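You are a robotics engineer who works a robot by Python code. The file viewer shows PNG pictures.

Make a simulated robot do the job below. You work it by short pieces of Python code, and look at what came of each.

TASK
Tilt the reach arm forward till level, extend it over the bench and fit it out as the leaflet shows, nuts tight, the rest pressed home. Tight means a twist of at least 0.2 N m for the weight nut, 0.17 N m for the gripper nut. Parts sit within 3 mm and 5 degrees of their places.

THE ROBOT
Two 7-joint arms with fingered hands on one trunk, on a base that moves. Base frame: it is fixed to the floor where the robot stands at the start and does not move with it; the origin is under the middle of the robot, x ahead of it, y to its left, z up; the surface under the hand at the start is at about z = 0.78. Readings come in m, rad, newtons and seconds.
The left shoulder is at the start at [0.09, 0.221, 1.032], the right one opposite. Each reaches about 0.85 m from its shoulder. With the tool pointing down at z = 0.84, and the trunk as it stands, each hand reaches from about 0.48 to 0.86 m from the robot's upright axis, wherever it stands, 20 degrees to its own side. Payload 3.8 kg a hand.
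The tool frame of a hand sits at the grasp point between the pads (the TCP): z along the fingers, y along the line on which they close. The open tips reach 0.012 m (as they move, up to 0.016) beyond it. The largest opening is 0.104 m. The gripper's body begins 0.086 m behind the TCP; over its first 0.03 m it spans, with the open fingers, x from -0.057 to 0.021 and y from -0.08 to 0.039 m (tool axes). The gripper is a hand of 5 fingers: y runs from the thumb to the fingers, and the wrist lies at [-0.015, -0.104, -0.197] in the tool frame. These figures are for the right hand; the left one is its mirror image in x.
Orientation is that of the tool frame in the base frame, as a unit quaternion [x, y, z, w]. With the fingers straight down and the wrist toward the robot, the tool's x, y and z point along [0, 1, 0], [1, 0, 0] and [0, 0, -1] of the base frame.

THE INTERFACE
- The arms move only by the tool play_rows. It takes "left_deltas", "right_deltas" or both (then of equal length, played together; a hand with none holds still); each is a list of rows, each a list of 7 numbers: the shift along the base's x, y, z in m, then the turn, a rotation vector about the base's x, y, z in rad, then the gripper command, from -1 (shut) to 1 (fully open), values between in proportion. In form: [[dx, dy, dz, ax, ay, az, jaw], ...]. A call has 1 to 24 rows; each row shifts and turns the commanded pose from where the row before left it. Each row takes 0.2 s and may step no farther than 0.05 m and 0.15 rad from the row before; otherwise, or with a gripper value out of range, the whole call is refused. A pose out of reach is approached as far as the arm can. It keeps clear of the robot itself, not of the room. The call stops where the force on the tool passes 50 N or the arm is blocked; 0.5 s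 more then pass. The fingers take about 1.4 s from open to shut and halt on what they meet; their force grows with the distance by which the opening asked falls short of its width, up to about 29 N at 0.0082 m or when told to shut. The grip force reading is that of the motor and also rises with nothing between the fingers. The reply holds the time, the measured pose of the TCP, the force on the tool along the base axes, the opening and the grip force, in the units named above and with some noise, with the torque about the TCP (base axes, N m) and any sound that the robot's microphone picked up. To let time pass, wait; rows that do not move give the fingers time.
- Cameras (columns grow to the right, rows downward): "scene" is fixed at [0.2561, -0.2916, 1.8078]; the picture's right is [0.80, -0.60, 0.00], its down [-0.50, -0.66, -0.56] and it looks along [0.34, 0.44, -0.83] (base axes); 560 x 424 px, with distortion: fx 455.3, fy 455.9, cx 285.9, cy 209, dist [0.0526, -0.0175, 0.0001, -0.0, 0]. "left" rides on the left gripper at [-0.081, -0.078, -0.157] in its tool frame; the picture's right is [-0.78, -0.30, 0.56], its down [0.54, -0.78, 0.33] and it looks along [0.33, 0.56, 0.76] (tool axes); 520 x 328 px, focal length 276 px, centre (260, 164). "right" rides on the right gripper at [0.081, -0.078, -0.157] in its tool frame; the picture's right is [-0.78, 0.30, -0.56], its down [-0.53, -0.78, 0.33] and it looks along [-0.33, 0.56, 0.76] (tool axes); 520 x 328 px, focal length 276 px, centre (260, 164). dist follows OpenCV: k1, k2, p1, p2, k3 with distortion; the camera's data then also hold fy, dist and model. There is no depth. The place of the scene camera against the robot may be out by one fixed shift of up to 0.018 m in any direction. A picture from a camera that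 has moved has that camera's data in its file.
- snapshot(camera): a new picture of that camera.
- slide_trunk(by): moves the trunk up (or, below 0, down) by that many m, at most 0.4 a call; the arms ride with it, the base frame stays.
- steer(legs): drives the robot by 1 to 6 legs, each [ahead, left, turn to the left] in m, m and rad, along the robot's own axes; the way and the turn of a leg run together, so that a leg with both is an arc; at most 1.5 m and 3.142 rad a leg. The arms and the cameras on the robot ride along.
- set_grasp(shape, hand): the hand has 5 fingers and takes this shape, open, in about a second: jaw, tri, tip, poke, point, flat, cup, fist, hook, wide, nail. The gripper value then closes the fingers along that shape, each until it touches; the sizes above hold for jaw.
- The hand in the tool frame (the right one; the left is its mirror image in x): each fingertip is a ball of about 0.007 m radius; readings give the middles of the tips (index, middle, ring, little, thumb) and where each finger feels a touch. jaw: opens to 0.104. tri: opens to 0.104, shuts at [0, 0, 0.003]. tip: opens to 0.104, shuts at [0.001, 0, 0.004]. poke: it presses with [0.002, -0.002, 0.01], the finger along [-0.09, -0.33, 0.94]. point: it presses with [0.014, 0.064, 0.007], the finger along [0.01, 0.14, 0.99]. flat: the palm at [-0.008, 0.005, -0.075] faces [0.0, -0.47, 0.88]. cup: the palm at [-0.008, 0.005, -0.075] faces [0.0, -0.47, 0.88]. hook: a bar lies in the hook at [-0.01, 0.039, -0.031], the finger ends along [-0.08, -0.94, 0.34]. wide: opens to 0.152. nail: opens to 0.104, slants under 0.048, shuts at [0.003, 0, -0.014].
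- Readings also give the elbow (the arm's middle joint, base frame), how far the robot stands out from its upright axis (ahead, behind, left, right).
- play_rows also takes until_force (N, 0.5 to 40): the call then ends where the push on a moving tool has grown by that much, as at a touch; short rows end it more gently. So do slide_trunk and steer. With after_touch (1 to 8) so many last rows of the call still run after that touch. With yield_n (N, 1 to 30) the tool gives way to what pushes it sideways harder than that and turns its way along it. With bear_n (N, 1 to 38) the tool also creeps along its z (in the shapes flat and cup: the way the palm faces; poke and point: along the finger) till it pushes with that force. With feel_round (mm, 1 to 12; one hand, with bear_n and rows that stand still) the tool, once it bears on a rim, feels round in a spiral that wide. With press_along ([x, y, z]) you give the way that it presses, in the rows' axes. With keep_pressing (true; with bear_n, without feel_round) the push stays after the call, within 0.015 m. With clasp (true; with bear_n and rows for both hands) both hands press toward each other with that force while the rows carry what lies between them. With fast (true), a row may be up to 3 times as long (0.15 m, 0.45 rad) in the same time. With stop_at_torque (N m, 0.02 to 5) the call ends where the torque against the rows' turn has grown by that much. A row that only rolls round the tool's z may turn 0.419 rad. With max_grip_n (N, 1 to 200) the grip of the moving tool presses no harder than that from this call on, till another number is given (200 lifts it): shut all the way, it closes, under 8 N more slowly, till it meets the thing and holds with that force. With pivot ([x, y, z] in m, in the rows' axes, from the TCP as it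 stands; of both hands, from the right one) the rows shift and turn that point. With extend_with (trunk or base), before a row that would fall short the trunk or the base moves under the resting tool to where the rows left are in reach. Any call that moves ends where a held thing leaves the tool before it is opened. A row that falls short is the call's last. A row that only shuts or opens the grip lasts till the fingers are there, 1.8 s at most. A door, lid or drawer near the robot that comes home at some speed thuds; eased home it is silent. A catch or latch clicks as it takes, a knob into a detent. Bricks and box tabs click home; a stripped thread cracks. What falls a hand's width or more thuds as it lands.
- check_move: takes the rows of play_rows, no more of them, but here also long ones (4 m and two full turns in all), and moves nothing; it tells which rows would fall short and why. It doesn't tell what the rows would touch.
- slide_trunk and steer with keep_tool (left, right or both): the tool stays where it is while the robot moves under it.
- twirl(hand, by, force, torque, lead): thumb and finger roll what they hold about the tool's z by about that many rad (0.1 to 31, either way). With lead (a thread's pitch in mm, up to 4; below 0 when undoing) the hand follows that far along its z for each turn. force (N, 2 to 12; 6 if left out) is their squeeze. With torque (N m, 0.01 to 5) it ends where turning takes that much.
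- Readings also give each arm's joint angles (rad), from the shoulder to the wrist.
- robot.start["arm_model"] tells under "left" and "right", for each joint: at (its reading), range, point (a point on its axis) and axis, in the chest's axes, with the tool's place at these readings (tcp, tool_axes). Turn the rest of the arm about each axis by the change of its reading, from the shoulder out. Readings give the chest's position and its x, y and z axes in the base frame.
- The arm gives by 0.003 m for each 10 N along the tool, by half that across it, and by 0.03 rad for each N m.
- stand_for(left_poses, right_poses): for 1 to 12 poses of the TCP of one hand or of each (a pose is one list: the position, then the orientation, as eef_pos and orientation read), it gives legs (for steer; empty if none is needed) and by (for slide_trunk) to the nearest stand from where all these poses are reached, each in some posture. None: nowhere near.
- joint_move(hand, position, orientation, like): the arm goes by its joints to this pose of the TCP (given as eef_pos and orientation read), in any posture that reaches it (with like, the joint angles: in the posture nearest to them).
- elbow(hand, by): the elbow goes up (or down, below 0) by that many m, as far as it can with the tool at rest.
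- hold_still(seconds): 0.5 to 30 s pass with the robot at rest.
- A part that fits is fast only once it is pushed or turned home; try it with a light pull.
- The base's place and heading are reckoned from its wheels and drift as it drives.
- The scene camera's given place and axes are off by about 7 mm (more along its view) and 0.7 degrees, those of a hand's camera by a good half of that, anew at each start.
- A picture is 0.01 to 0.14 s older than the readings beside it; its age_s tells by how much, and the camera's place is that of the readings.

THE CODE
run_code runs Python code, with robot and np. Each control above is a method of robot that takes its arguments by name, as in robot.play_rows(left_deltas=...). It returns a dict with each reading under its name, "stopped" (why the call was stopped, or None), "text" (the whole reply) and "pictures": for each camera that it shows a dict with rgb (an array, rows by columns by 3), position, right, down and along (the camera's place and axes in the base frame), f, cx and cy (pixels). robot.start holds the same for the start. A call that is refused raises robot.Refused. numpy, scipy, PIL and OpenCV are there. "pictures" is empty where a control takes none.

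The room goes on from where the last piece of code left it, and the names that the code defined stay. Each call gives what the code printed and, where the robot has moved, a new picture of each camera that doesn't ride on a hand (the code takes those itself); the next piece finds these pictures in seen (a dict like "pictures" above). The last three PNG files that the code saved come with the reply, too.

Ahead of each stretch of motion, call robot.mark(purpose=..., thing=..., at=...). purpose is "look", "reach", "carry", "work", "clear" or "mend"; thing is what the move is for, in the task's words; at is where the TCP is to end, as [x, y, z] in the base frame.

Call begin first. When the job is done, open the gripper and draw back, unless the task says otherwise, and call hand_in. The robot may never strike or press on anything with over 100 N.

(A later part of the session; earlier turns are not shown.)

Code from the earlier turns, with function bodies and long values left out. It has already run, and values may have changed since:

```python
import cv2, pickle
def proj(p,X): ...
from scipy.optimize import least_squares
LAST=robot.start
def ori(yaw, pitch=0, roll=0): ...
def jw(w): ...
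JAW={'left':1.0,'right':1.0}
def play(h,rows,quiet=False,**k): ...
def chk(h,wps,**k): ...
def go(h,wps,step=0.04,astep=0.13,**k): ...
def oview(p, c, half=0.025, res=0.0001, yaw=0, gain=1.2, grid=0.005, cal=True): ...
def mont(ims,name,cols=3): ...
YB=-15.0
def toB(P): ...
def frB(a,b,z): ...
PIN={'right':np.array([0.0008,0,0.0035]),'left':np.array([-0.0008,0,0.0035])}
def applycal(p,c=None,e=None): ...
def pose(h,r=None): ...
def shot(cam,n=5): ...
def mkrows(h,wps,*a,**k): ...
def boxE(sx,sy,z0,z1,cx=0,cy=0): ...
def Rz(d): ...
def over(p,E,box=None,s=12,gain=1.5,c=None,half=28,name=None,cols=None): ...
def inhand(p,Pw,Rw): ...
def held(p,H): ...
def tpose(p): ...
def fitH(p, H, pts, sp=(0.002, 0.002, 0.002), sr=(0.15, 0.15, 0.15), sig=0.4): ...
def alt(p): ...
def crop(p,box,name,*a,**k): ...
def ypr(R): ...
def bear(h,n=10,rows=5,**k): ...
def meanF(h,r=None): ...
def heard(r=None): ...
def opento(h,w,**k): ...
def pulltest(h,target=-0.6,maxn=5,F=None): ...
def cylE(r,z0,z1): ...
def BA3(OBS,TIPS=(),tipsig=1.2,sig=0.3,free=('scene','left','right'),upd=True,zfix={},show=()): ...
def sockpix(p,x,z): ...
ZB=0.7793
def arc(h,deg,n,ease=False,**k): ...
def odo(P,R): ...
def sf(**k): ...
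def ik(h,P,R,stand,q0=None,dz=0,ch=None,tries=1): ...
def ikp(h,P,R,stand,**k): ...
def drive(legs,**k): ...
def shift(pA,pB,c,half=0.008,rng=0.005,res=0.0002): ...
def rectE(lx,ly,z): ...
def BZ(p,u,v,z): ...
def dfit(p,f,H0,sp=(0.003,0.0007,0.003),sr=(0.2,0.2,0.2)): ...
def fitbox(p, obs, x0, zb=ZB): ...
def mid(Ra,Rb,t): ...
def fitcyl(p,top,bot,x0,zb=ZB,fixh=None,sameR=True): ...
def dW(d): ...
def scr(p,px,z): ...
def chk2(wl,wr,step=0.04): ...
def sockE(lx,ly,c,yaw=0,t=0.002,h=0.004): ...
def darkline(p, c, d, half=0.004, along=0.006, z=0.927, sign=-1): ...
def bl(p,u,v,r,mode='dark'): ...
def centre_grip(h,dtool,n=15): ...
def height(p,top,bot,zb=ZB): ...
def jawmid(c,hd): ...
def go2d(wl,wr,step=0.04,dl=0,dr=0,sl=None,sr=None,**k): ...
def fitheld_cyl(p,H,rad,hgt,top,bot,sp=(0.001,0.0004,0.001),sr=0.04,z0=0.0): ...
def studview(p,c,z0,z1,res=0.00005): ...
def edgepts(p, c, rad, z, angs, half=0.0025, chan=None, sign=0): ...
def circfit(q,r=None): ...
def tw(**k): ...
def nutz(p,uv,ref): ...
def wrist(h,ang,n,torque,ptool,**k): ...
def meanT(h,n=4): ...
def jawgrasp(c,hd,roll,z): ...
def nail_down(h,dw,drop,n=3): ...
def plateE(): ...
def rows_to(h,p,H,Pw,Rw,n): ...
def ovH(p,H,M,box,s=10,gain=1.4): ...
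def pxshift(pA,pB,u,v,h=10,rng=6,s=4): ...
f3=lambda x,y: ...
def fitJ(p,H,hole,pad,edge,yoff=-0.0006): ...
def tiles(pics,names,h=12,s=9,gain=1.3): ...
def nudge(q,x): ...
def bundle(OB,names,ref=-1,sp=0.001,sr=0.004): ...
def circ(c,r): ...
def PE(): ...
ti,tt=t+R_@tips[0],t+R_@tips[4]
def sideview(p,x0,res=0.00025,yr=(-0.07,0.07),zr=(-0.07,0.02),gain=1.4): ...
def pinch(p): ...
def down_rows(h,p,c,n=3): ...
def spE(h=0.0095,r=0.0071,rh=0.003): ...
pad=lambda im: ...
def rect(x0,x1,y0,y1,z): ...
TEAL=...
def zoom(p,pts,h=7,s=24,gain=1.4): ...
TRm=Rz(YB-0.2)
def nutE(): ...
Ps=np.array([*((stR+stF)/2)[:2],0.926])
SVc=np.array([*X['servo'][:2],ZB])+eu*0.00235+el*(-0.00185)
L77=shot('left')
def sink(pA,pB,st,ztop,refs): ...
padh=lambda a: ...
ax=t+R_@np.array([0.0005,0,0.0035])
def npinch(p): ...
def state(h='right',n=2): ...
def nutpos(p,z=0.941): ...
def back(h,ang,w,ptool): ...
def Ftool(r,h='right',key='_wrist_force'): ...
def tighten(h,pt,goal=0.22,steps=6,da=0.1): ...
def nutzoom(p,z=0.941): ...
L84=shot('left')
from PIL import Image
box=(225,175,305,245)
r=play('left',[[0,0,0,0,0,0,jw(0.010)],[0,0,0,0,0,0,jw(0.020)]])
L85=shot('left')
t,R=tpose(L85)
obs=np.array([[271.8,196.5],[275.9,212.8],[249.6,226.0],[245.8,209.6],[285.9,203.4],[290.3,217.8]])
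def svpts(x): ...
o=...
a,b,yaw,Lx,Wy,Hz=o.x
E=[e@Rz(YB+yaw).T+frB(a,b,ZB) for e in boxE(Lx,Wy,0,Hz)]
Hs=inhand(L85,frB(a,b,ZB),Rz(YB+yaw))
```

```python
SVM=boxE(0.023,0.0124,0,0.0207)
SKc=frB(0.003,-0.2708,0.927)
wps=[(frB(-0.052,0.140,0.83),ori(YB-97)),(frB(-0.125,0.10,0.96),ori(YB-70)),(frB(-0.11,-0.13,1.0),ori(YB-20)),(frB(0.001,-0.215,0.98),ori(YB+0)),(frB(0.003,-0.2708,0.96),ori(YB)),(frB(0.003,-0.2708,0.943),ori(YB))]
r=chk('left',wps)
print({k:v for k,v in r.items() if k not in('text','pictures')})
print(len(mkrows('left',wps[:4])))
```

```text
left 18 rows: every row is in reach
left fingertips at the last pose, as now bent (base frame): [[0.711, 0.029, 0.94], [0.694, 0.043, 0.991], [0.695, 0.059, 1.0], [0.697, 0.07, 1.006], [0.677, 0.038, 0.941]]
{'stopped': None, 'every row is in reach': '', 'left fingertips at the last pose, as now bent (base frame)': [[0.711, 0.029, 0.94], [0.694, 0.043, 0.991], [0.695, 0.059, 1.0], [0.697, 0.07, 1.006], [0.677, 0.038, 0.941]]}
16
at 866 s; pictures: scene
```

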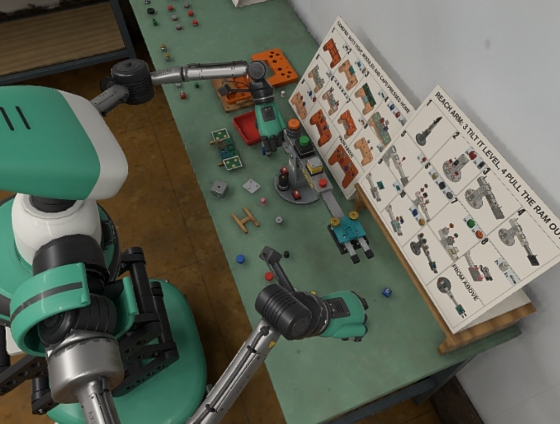

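```python
robot.mark(purpose="reach",thing="blue servo",at=[float(v) for v in LAST['left_eef_pos']])
d=dW(frB(-0.0488,0.1402,0)-frB(*toB(pinch(L85))[:2],0));print(np.round(d,4))
r=play('left',[[float(d[0])*0.5,float(d[1])*0.5,0,0,0,float(np.radians(-4.0)),jw(0.020)],[0,0,0,0,0,0,jw(0.002)]],max_grip_n=8)
print(r['left_fingertips'],r.get('left_touch'))
L86=shot('left',3)
if 0.008<r['left_gripper_width']<0.014 and r['left_finger_force']>5:
    tgt=frB(0.001,-0.215,0.98)
    robot.mark(purpose="carry",thing="blue servo",at=[float(v) for v in tgt])
    p0,R0=pose('left')
    r=go('left',[(p0+[0,0,0.03]+frB(-0.004,0,0)-frB(0,0,0),None),(frB(-0.125,0.10,0.96),ori(YB-70)),(frB(-0.11,-0.13,1.0),ori(YB-20)),(tgt,ori(YB+0))])
    print(r['left_fingertips'],r.get('left_touch'))
    L87=shot('left')
    mont([crop(L86,box,'/tmp/t.png',9,gain=1.7),crop(L87,box,'/tmp/t.png',9,gain=1.7)],'a.png',2)
    Image.fromarray(cv2.resize(np.clip(L87['rgbf']*1.2,0,255).astype(np.uint8),None,fx=2,fy=2,interpolation=cv2.INTER_CUBIC)).save('b.png')
else:
    Image.fromarray(crop(L86,box,'/tmp/t.png',9,gain=1.7)).save('a.png')
```

```text
[0.0006 0.0005 0.    ]
left p [0.7492 0.4397 0.7978] F [-0.2, -0.1, -0.6] T [-0.01, 0.02, -0.02] w 0.0089 gf 8.0 q [1.569, 0.827, -1.208, 1.222, 1.972, -1.491, -1.342]
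stopped: None | time_s: 867.7 | left_touch: [[-0.0011, 0.0051, 0.0037], -, -, -, [0.0005, -0.0073, 0.0031]] | left joints allow a turn about the tool's z of: [1.571, -4.189]
[[-0.0015, 0.0108, 0.0044], [0.0084, -0.0031, -0.0534], [0.0246, -0.0071, -0.0593], [0.0363, -0.007, -0.0654], [-0.0004, -0.0131, 0.0032]] [[-0.0011, 0.0051, 0.0037], None, None, None, [0.0005, -0.0073, 0.0031]]
left p [0.7047 0.0866 0.9807] F [-0.8, 0.7, 0.9] T [-0.05, 0.01, 0.03] w 0.0086 gf 7.9 q [2.107, -0.099, -1.456, 0.974, 1.157, -1.475, 1.073]
stopped: None | time_s: 871.5 | left_touch: [[-0.0013, 0.0044, 0.0039], -, -, -, [-0.0011, -0.008, 0.003]] | left joints allow a turn about the tool's z of: [1.396, -0.524]
[[-0.0015, 0.0108, 0.0044], [0.0083, -0.0026, -0.0588], [0.025, -0.0057, -0.0653], [0.0371, -0.0051, -0.0709], [-0.0004, -0.0131, 0.0032]] [[-0.0013, 0.0044, 0.0039], None, None, None, [-0.0011, -0.008, 0.003]]
at 872 s; pictures: scene, a.png, b.png
```

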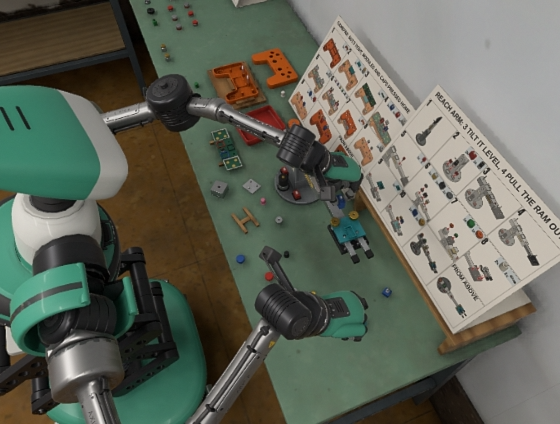

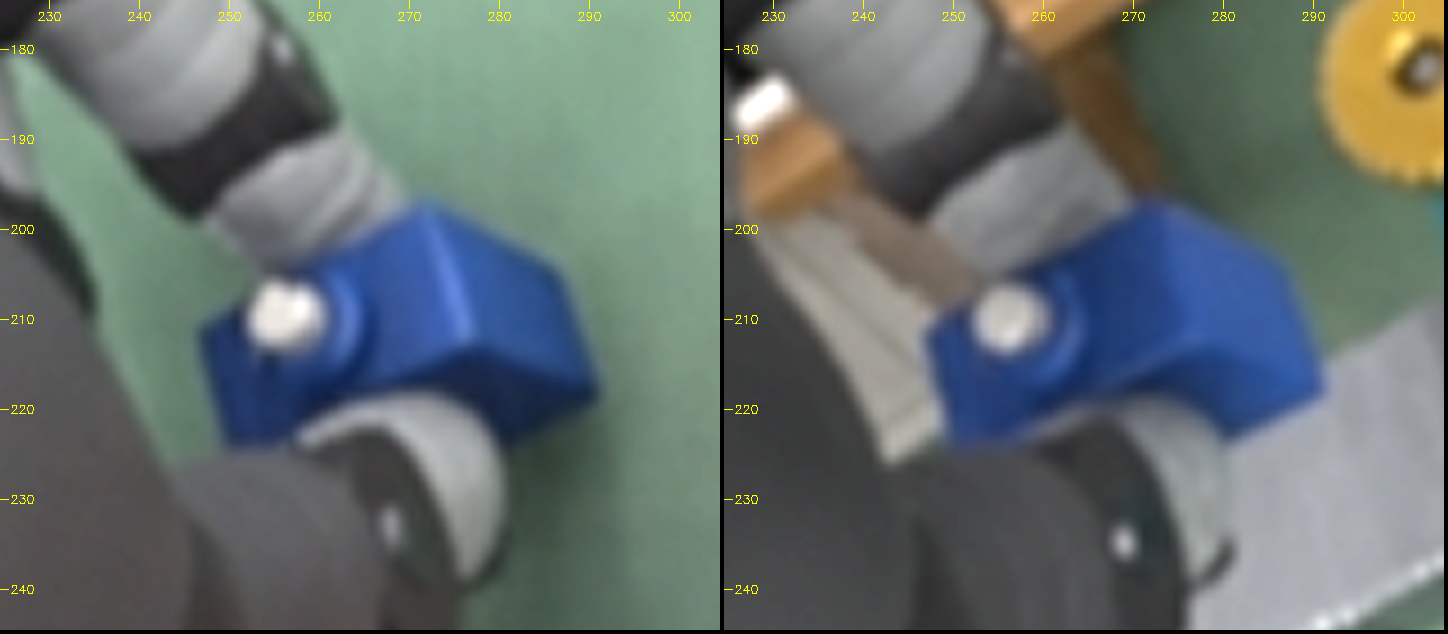

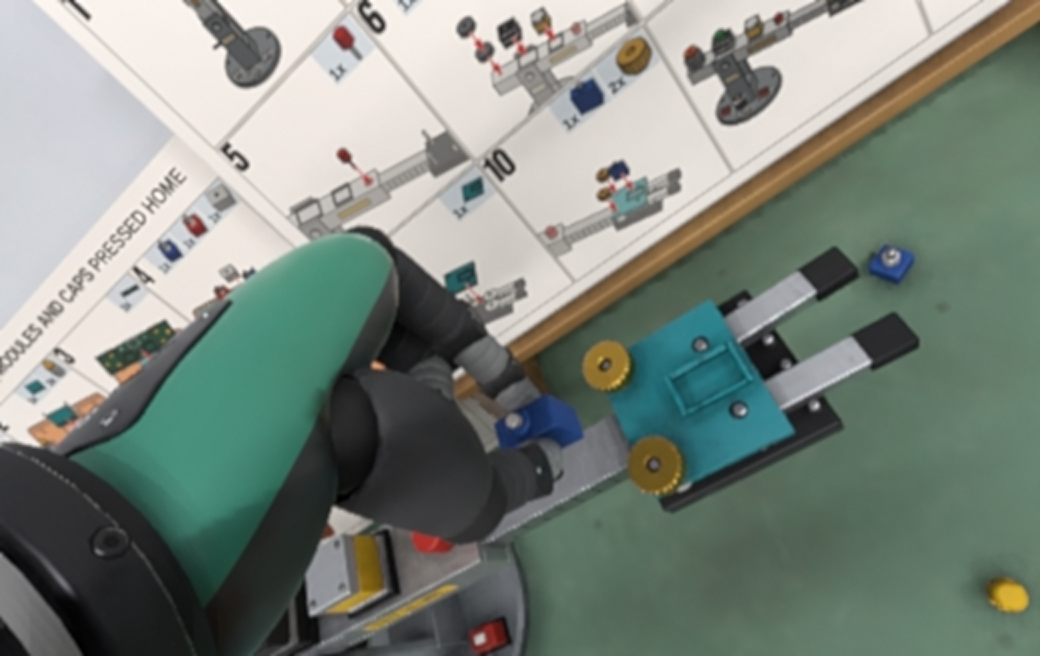

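```python
Lx,Wy,Hz=0.023,0.0124,0.0207
pts=[([-Lx/2,-Wy/2,Hz],272.2,196.9),([-Lx/2,Wy/2,Hz],276.4,212.7),([Lx/2,-Wy/2,Hz],246.4,211.0),([-Lx/2,-Wy/2,0],286.4,203.9),([-Lx/2,Wy/2,0],291.0,218.1)]
Hs2=fitH(L86,Hs,pts,sp=(.0007,.001,.0004),sr=(.03,.03,.08))
print(np.round(Hs2[0],4),np.round(Hs2[1],3))
print(pxshift(L86,L87,268,208,8,3))
im1=ovH(L87,Hs2,SVM,box,9,1.6)
SKM=[rect(-0.007,0.007,-0.0437,-0.0193,0.004),rect(-0.007,0.007,-0.0437,-0.0193,0.001)]
print(toB(Ps),ypr(TRm) if 0 else '', [np.round(e,4).tolist() for e in TEAL][:2])
E=[e@TRm.T+Ps for e in list(TEAL)+SKM]
im2=over(L87,E,box=(300,140,410,260),s=8,gain=1.5)
mont([im1,im2],'a.png',2)
Image.fromarray(crop(L87,(325,160,385,215),'/tmp/t.png',16,gain=1.9)).save('b.png')
```

```text
dH mm [-0.4  0.6 -0.2] deg [0.3 0.6 1.2] res [-0.4 -0.1  0.4  0.1 -0.1 -0.2 -0.3 -0.3  0.2  0.5]
[-0.0006 -0.0014  0.0186] [[ 0.998  0.061  0.008]
 [ 0.061 -0.998  0.013]
 [ 0.008 -0.013 -1.   ]]
(np.float64(0.25), np.float64(1.0), 0.72)
[ 0.00285003 -0.23881314  0.926     ]  [[[0.026, 0.0, 0.0], [0.026, 0.0005, 0.0], [0.0258, 0.001, 0.0], [0.0257, 0.0014, 0.0], [0.0254, 0.0018, 0.0], [0.0251, 0.0022, 0.0], [0.0247, 0.0025, 0.0], [0.0243, 0.0027, 0.0], [0.0238, 0.0029, 0.0], [0.0234, 0.003, 0.0], [0.0229, 0.003, 0.0], [0.0224, 0.0029, 0.0], [0.0219, 0.0028, 0.0], [0.0215, 0.0026, 0.0], [0.0211, 0.0023, 0.0], [0.0208, 0.002, 0.0], [0.0205, 0.0016, 0.0], [0.0202, 0.0012, 0.0], [0.0201, 0.0007, 0.0], [0.02, 0.0002, 0.0], [0.02, -0.0002, 0.0], [0.0201, -0.0007, 0.0], [0.0202, -0.0012, 0.0], [0.0205, -0.0016, 0.0], [0.0208, -0.002, 0.0], [0.0211, -0.0023, 0.0], [0.0215, -0.0026, 0.0], [0.0219, -0.0028, 0.0], [0.0224, -0.0029, 0.0], [0.0229, -0.003, 0.0], [0.0234, -0.003, 0.0], [0.0238, -0.0029, 0.0], [0.0243, -0.0027, 0.0], [0.0247, -0.0025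, 0.0], [0.0251, -0.0022, 0.0], [0.0254, -0.0018, 0.0], [0.0257, -0.0014, 0.0], [0.0258, -0.001, 0.0], [0.026, -0.0005, 0.0], [0.026, -0.0, 0.0]], [[-0.02, 0.0, 0.0], [-0.02, 0.0005, 0.0], [-0.0202, 0.001, 0.0], [-0.0203, 0.0014, 0.0], [-0.0206, 0.0018, 0.0], [-0.0209, 0.0022, 0.0], [-0.0213, 0.0025, 0.0], [-0.0217, 0.0027, 0.0], [-0.0222, 0.0029, 0.0], [-0.0226, 0.003, 0.0], [-0.0231, 0.003, 0.0], [-0.0236, 0.0029, 0.0], [-0.0241, 0.0028, 0.0], [-0.0245, 0.0026, 0.0], [-0.0249, 0.0023, 0.0], [-0.0252, 0.002, 0.0], [-0.0255, 0.0016, 0.0], [-0.0258, 0.0012, 0.0], [-0.0259, 0.0007, 0.0], [-0.026, 0.0002, 0.0], [-0.026, -0.0002, 0.0], [-0.0259, -0.0007, 0.0], [-0.0258, -0.0012, 0.0], [-0.0255, -0.0016, 0.0], [-0.0252, -0.002, 0.0], [-0.0249, -0.0023, 0.0], [-0.0245, -0.0026, 0.0], [-0.0241, -0.0028, 0.0], [-0.0236, -0.0029, 0.0], [-0.0231, -0.003, 0.0], [-0.0226, -0.003, 0.0], [-0.0222, -0.0029, 0.0], [-0.0217, -0.0027, 0.0], [-0.0213, -0.0025, 0.0], [-0.0209, -0.0022, 0.0], [-0.0206, -0.0018, 0.0], [-0.0203, -0.0014, 0.0], [-0.0202, -0.001, 0.0], [-0.02, -0.0005, 0.0], [-0.02, -0.0, 0.0]]]
at 872 s; pictures: a.png, b.png
```

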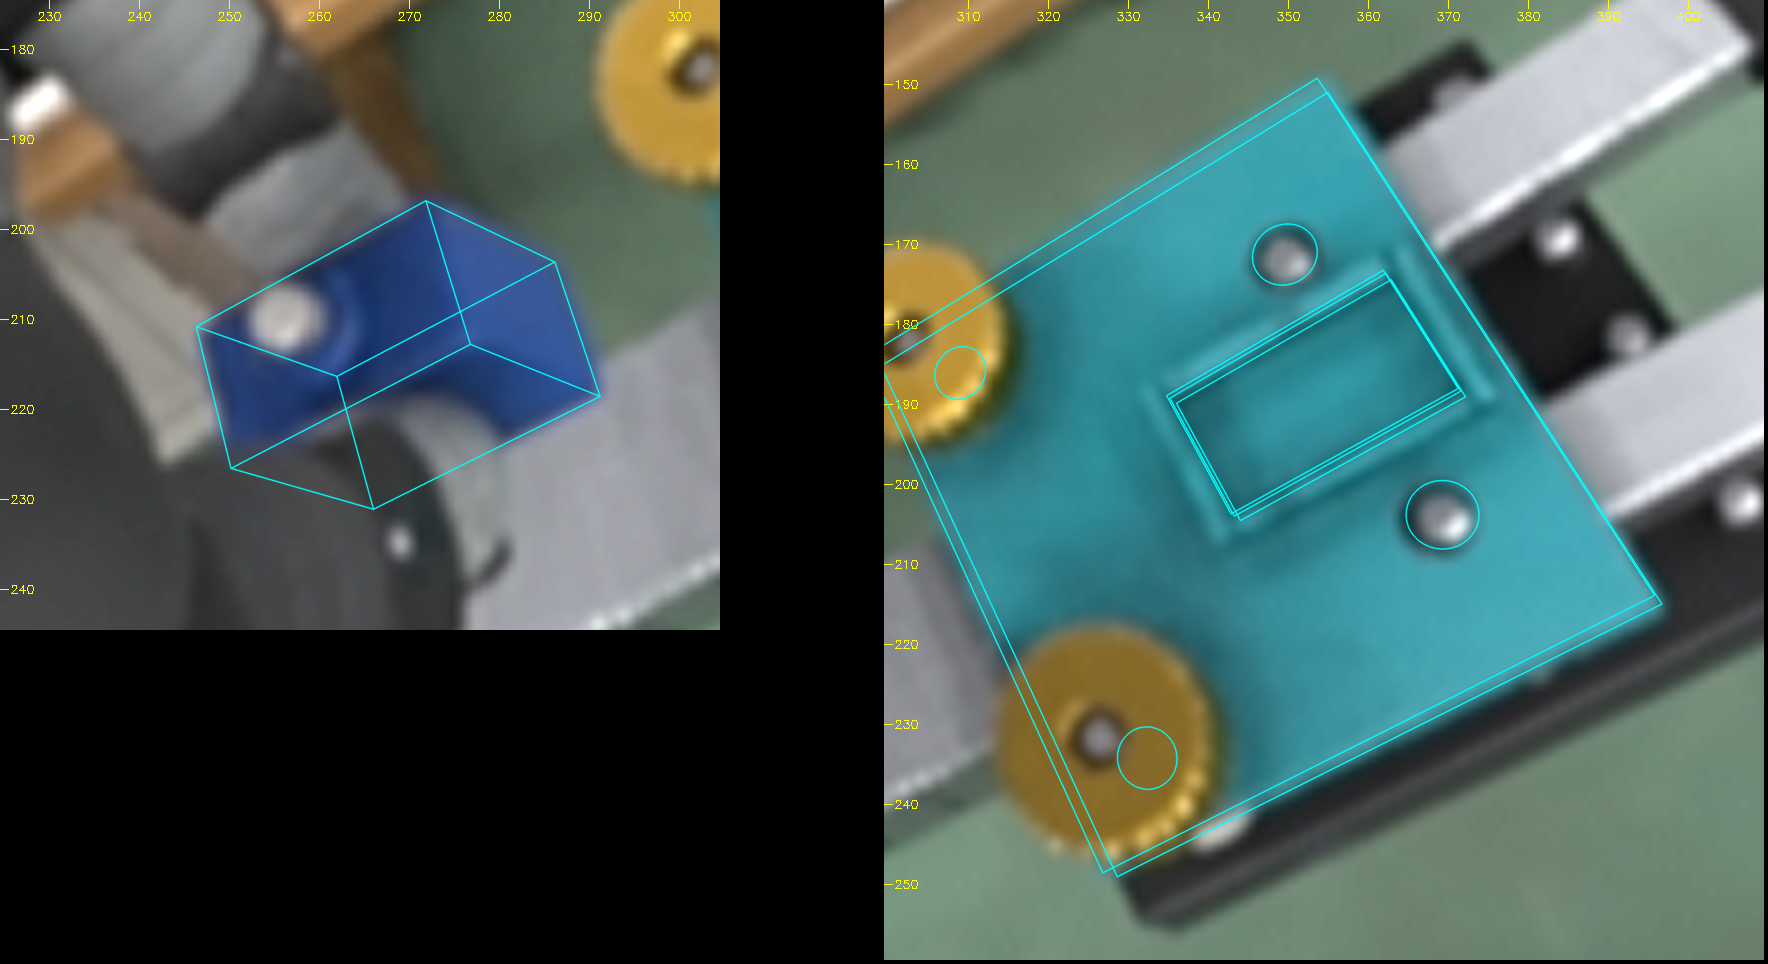

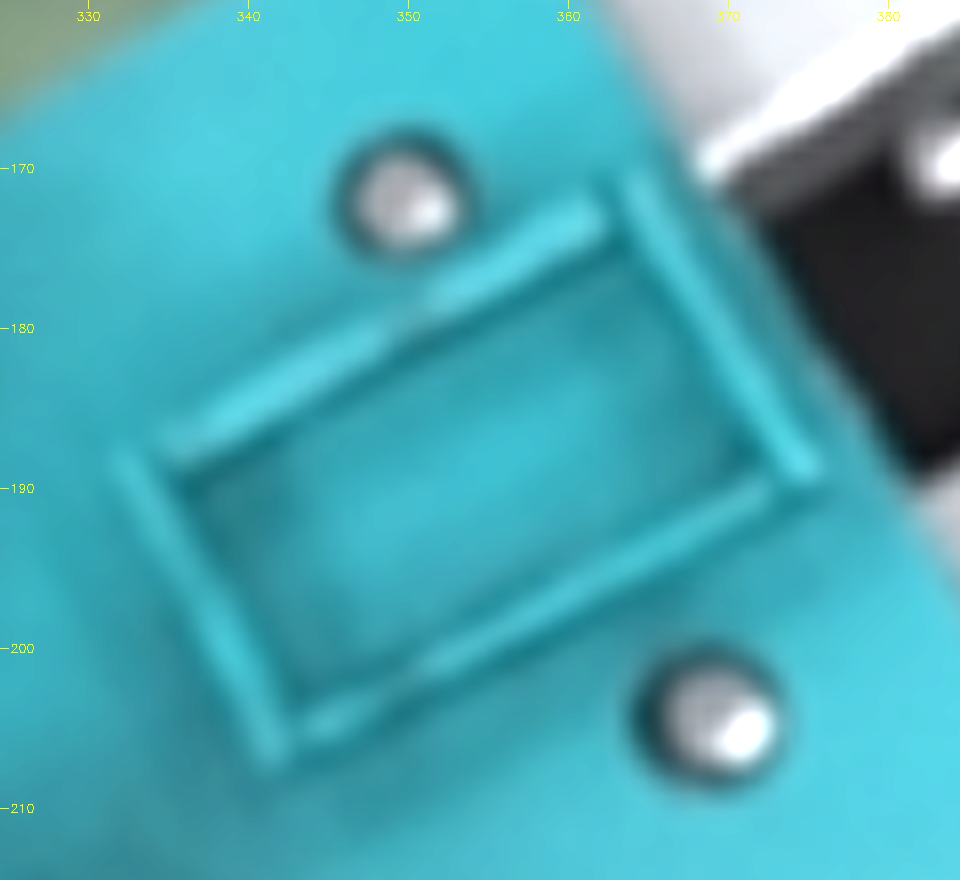

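```python
Pw,Rw=held(L87,Hs2);print(toB(Pw),np.round(np.degrees(np.arctan2(Rw[1,0],Rw[0,0]))-YB,2),np.round(Rw[:,2],3))
print(ypr(tpose(L86)[1]),ypr(tpose(L87)[1]))
c0=Ps+TRm@np.array([0,-0.0315,0.004]);print(toB(c0))
a=oview(L87,c0,0.02,0.00005,YB,1.9,0.005)
b=oview(L87,Pw+Rw@[0,0,Hz],0.02,0.00005,YB,2.4,0.005)
mont([a,b],'a.png',2)
A=oview(L87,c0,0.02,0.0001,YB,1,0).astype(float)[...,1]
import matplotlib;matplotlib.use('Agg');import matplotlib.pyplot as plt
tt=-(np.arange(400)-199.5)*0.1
fig,ax=plt.subplots(2,1,figsize=(10,7))
for lo,hi in((110,170),(170,230),(230,290)): ax[0].plot(tt,A[:,lo:hi].mean(1),label='b %.0f'%tt[(lo+hi)//2])
for lo,hi in((155,200),(200,245)): ax[1].plot(tt,A[lo:hi].mean(0),label='a %.0f'%tt[(lo+hi)//2])
for x in ax: x.grid();x.legend();x.set_xticks(range(-20,21,2))
fig.savefig('b.png')
```

```text
[ 8.05845372e-04 -2.14001486e-01  9.60897994e-01] 86.32 [0.016 0.005 1.   ]
[-97.1   0.4  -0.1] [-0.2 -0.1 -0.1]
[ 0.00274007 -0.27031294  0.93      ]
Traceback (most recent call last):
  File "code331", line 8, in <module>
    import matplotlib;matplotlib.use('Agg');import matplotlib.pyplot as plt
    ^^^^^^^^^^^^^^^^^
ModuleNotFoundError: No module named 'matplotlib'
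at 872 s; pictures: a.png
```

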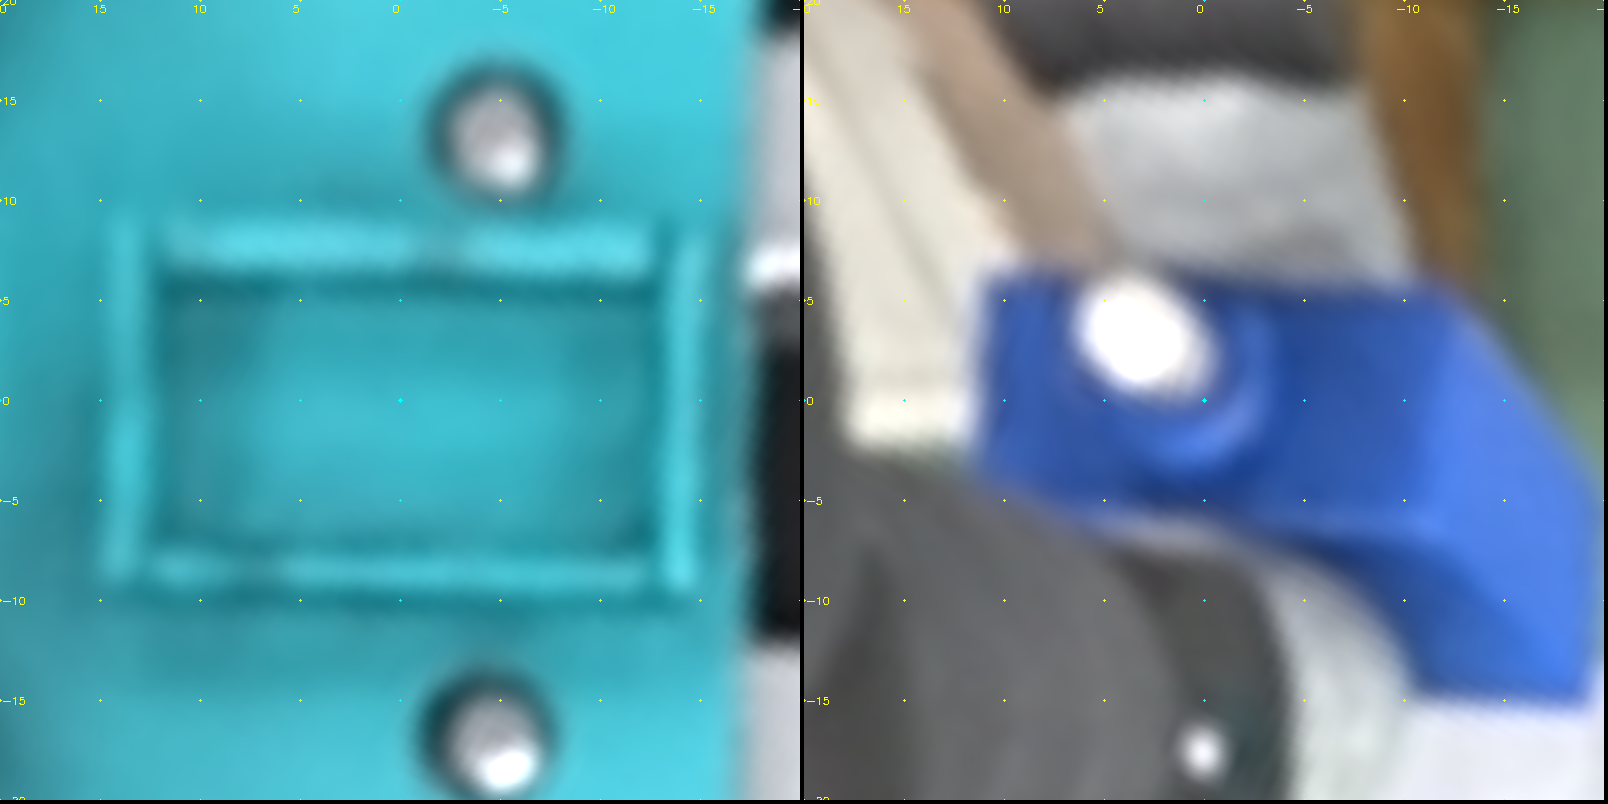

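```python
SK=frB(0.0022,-0.27056,0.927);RS=Rz(YB+90-0.7)
Rw_now=held(L87,Hs2)[1]
# yaw only: the servo was gripped standing flat on the bench
dyaw=2.8
Rt=Rz(dyaw)@Rw_now
tgtP=SK+[0,0,0.010]
row=rows_to('left',L87,Hs2,tgtP,Rt,1)[0];print(np.round(row,4))
fl=[0.25,0.4,0.25,0.10];fv=[0.1,0.3,0.35,0.25]
rows=[[row[0]*fl[i],row[1]*fl[i],row[2]*fv[i],row[3]*fl[i],row[4]*fl[i],row[5]*fl[i],JAW['left']] for i in range(4)]
print(robot.check_move(left_deltas=rows+[[0,0,-0.014,0,0,0,JAW['left']]])['text'])
robot.mark(purpose="carry",thing="blue servo",at=[float(v) for v in np.array(LAST['left_eef_pos'])+row[:3]+[0,0,-0.01]])
r=play('left',rows)
L88=shot('left')
E=[e@TRm.T+Ps for e in list(TEAL)+SKM]
Pw,Rw=held(L88,Hs2);print(toB(Pw),np.round(np.degrees(np.arctan2(Rw[1,0],Rw[0,0]))-YB,2))
Image.fromarray(over(L88,E+[e@Rw.T+Pw for e in SVM],box=(235,170,335,270),s=9,gain=1.6)).save('a.png')
Image.fromarray(crop(L88,(235,170,335,270),'/tmp/t.png',9,gain=1.8)).save('b.png')
for c in [frB(0.018,-0.322,0.922),frB(-0.013,-0.322,0.922)]: shift(L87,L88,c,0.009)
shift(L87,L88,frB(0.0175,-0.2750,0.927),0.004,0.003);shift(L87,L88,frB(-0.013,-0.2745,0.927),0.004,0.003)
print(pxshift(L87,L88,256,209,6,3))
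```

```text
[-0.0136 -0.0548 -0.0239 -0.      0.      0.0489 -0.9615]
every row is in reach
left fingertips at the last pose, as now bent (base frame): [[0.704, 0.03, 0.939], [0.694, 0.041, 1.002], [0.695, 0.058, 1.008], [0.698, 0.07, 1.014], [0.682, 0.036, 0.94]]
left p [0.6925 0.0293 0.9559] F [0.5, 0.2, -0.4] T [0.03, -0.03, 0.03] w 0.0086 gf 8.4 q [2.086, -0.382, -1.491, 0.611, 1.133, -1.415, 1.056]
stopped: None | time_s: 872.7 | left_touch: [[-0.0015, 0.0046, 0.0039], -, -, -, [-0.0012, -0.0069, 0.003]] | left joints allow a turn about the tool's z of: [1.222, 0.0]
[ 0.00152967 -0.27120374  0.93813606] 89.05
  shift [-0.44  0.31] q 0.99
  shift [-0.59  0.44] q 0.99
  shift [ 0.09 -0.25] q 0.56
  shift [-0.61  0.28] q 0.92
(np.float64(0.0), np.float64(-0.25), 0.87)
at 873 s; pictures: scene, a.png, b.png
```

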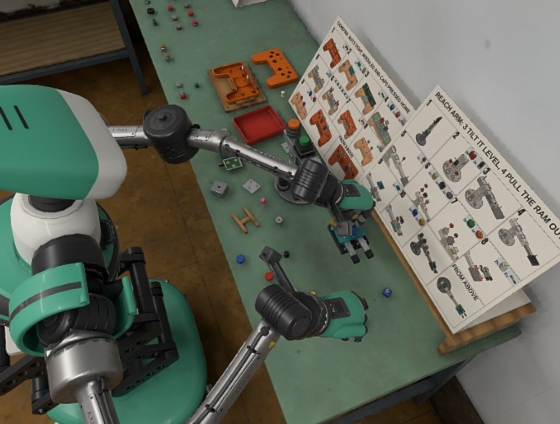

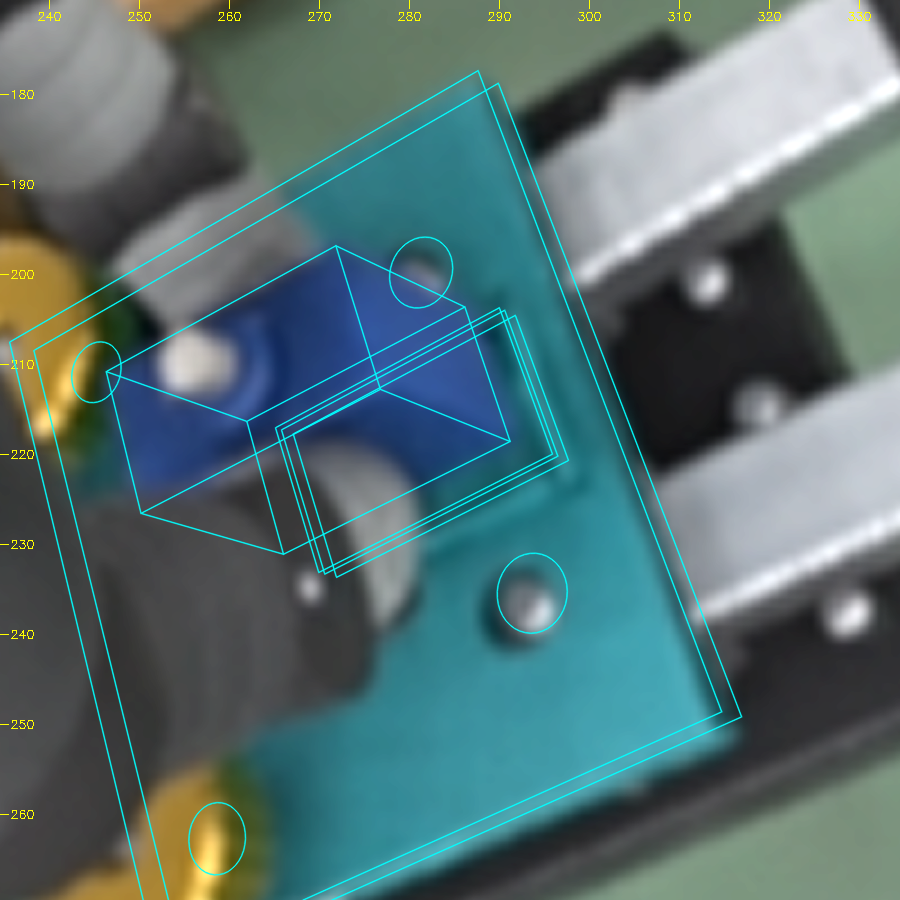

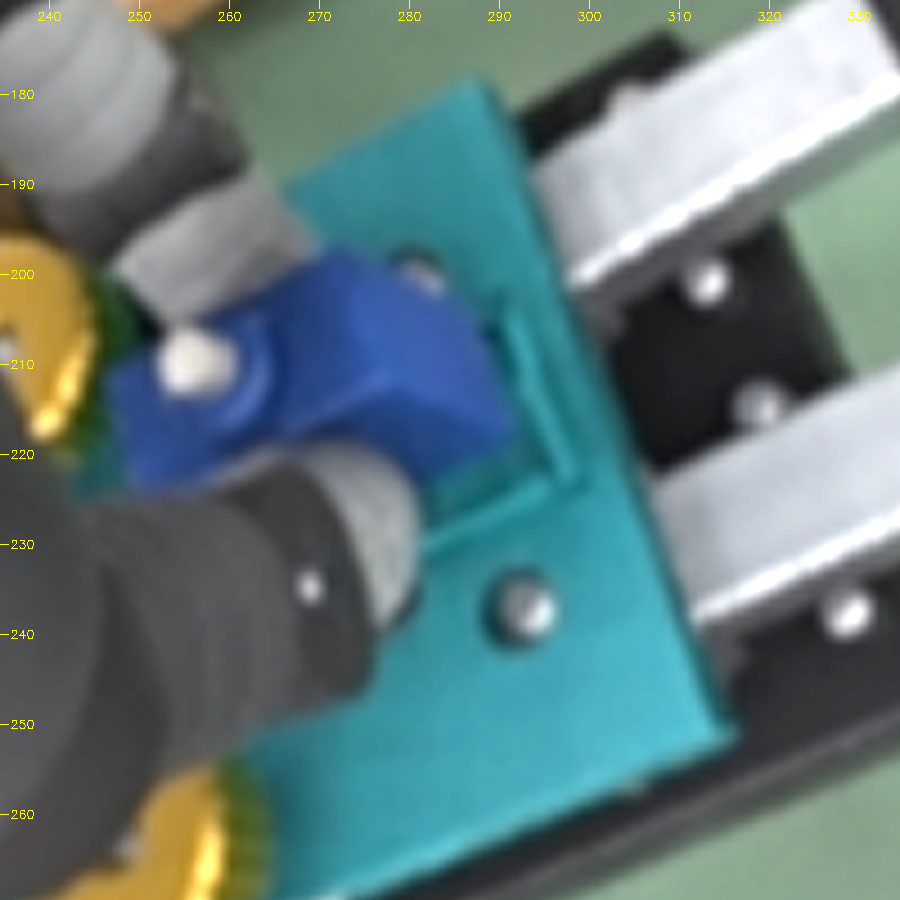

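```python
Pw,Rw=held(L88,Hs2)
cc=np.array([Pw[0],Pw[1],0.930])
a=oview(L88,cc,0.02,0.00005,YB,2.0,0.005)
b=oview(L88,Pw,0.02,0.00005,YB,2.2,0.005)
mont([a,b],'a.png',2)
print(toB(cc))
```

```text
[ 0.00152967 -0.27120374  0.93      ]
at 873 s; pictures: a.png
```

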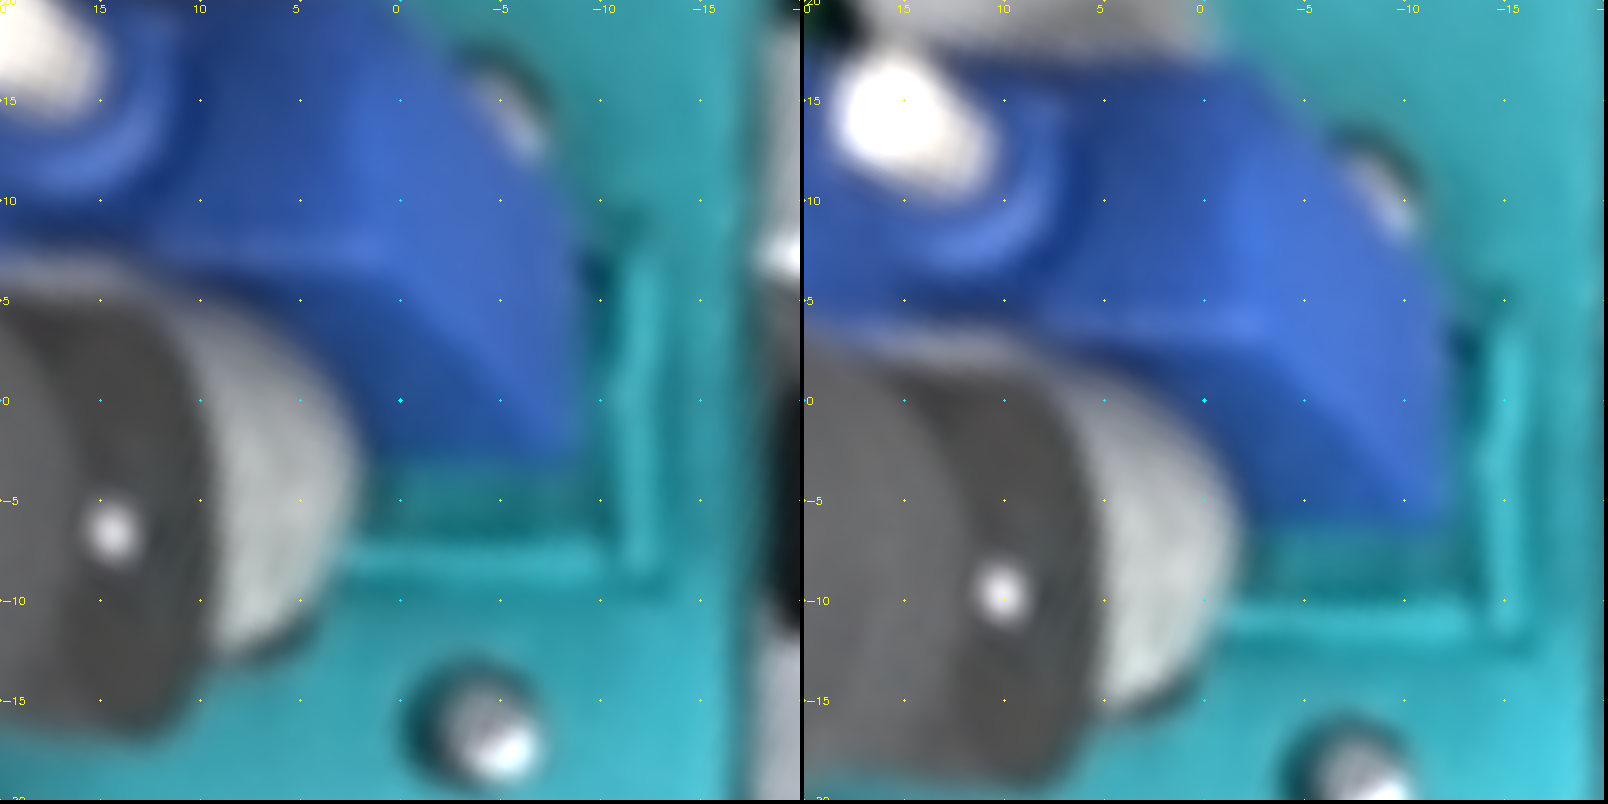

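```python
d=dW(frB(0.0002,0.0016,0)-frB(0,0,0));j=JAW['left']
robot.mark(purpose="carry",thing="blue servo",at=[float(v) for v in np.array(LAST['left_eef_pos'])+d+[0,0,-0.011]])
rows=[[float(d[0]),float(d[1]),-0.002,0,0,0,j]]+[[0,0,-0.002,0,0,0,j]]*2+[[0,0,-0.0015,0,0,0,j]]*5
r=play('left',rows,until_force=3)
L89=shot('left')
Pw,Rw=held(L89,Hs2);print(toB(Pw),heard(r))
Image.fromarray(crop(L89,(235,170,335,270),'/tmp/t.png',9,gain=1.8)).save('b.png')
for c in [frB(0.018,-0.322,0.922),frB(-0.013,-0.322,0.922)]: shift(L88,L89,c,0.009)
print(pxshift(L88,L89,256,209,6,3))
Image.fromarray(oview(L89,np.array([Pw[0],Pw[1],0.930]),0.02,0.00005,YB,2.0,0.005)).save('a.png')
```

```text
left p [0.6927 0.0324 0.9494] F [0.4, -0.2, 1.3] T [-0.02, 0.01, -0.02] w 0.0099 gf 8.5 q [2.068, -0.363, -1.496, 0.642, 1.121, -1.41, 1.072]
stopped: stopped in row 7 (left hand): the force on the tool changed by as much as was asked; the commanded pose now lies on the row's line, as far along as the tool got | time_s: 874.6 | left_touch: [[-0.0009, 0.0063, 0.0036], -, -, -, [-0.0005, -0.0078, 0.0028]] | left joints allow a turn about the tool's z of: [1.222, 0.0] | stopped in row 7 (left hand): the force on the tool changed by as much as was asked; the commanded pose now lies on the row's line, as far along as the tool got
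[ 0.00227022 -0.27016942  0.93056196] []
  shift [-0.21 -0.81] q 1.00
  shift [-0.14 -0.89] q 1.00
(np.float64(-0.5), np.float64(-0.25), 0.97)
at 875 s; pictures: scene, b.png, a.png
```

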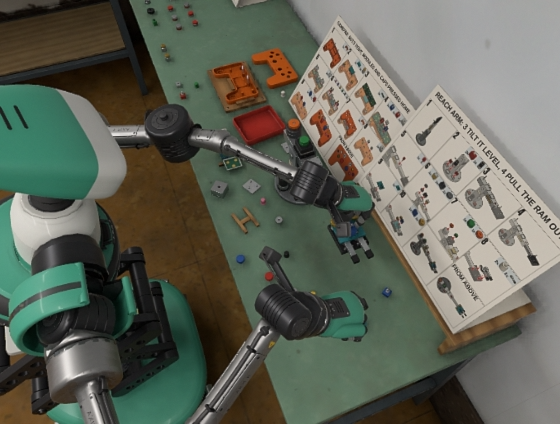

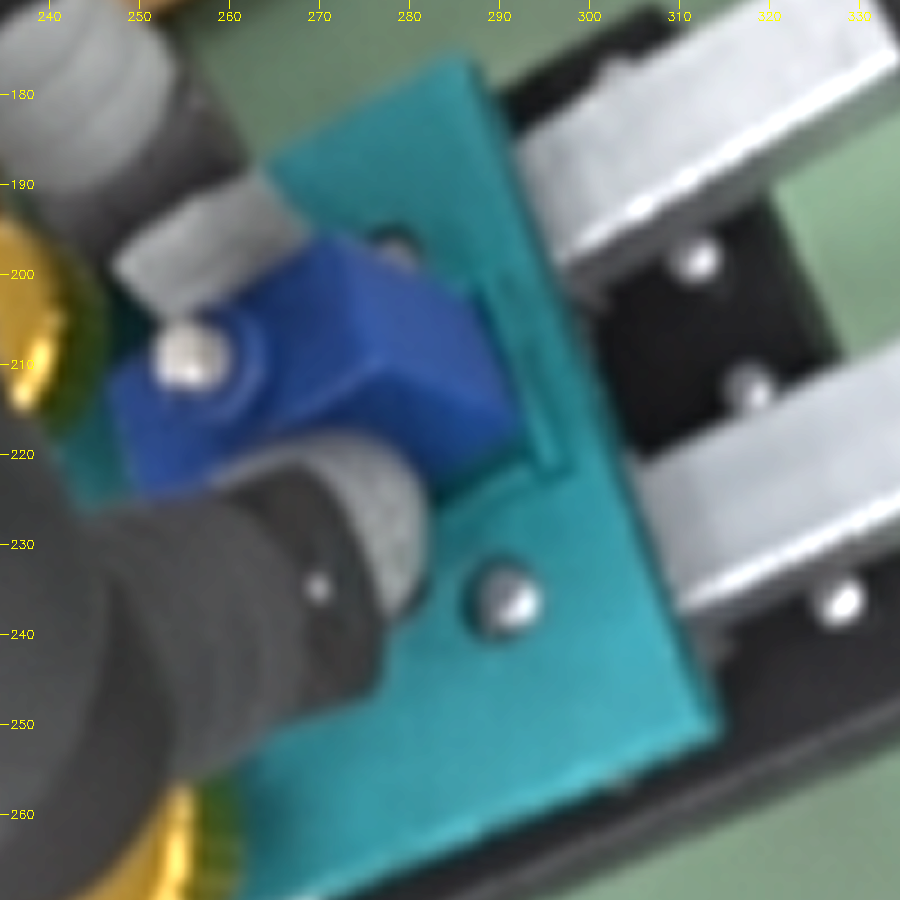

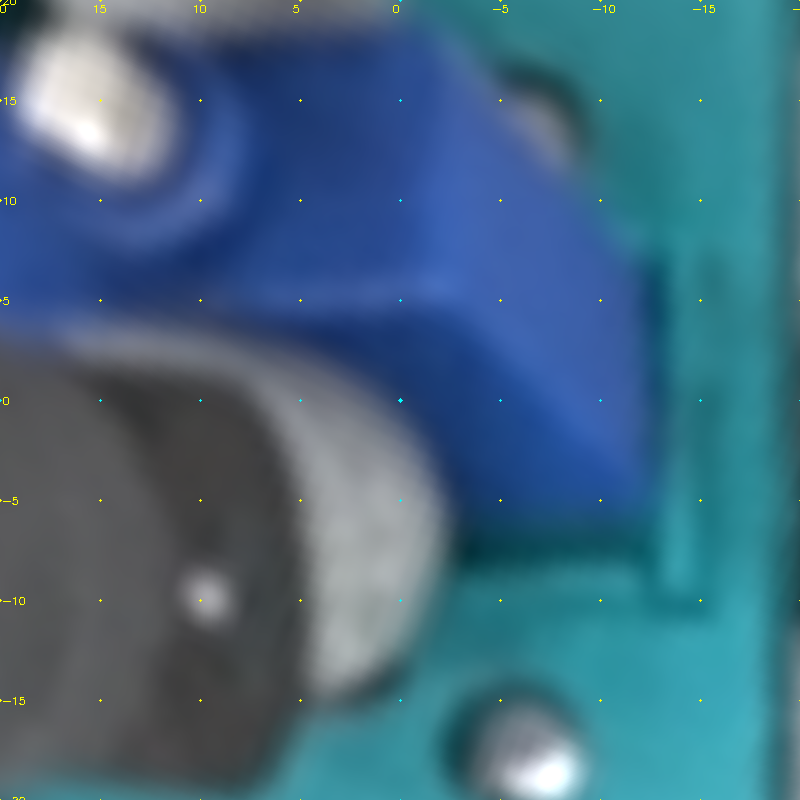

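```python
bx=(240,188,305,232)
mont([crop(L88,bx,'/tmp/t.png',14,gain=2.0),crop(L89,bx,'/tmp/t.png',14,gain=2.0),ovH(L88,Hs2,SVM,bx,14,2.0),ovH(L89,Hs2,SVM,bx,14,2.0)],'a.png',2)
print(L88['tips'][[0,4]],L89['tips'][[0,4]],ypr(tpose(L89)[1]))
```

```text
[[-0.0015  0.0108  0.0044]
 [-0.0004 -0.0131  0.0032]] [[-0.0015  0.0108  0.0044]
 [ 0.     -0.0127  0.0018]] [2.6 0.3 0.2]
at 875 s; pictures: a.png
```

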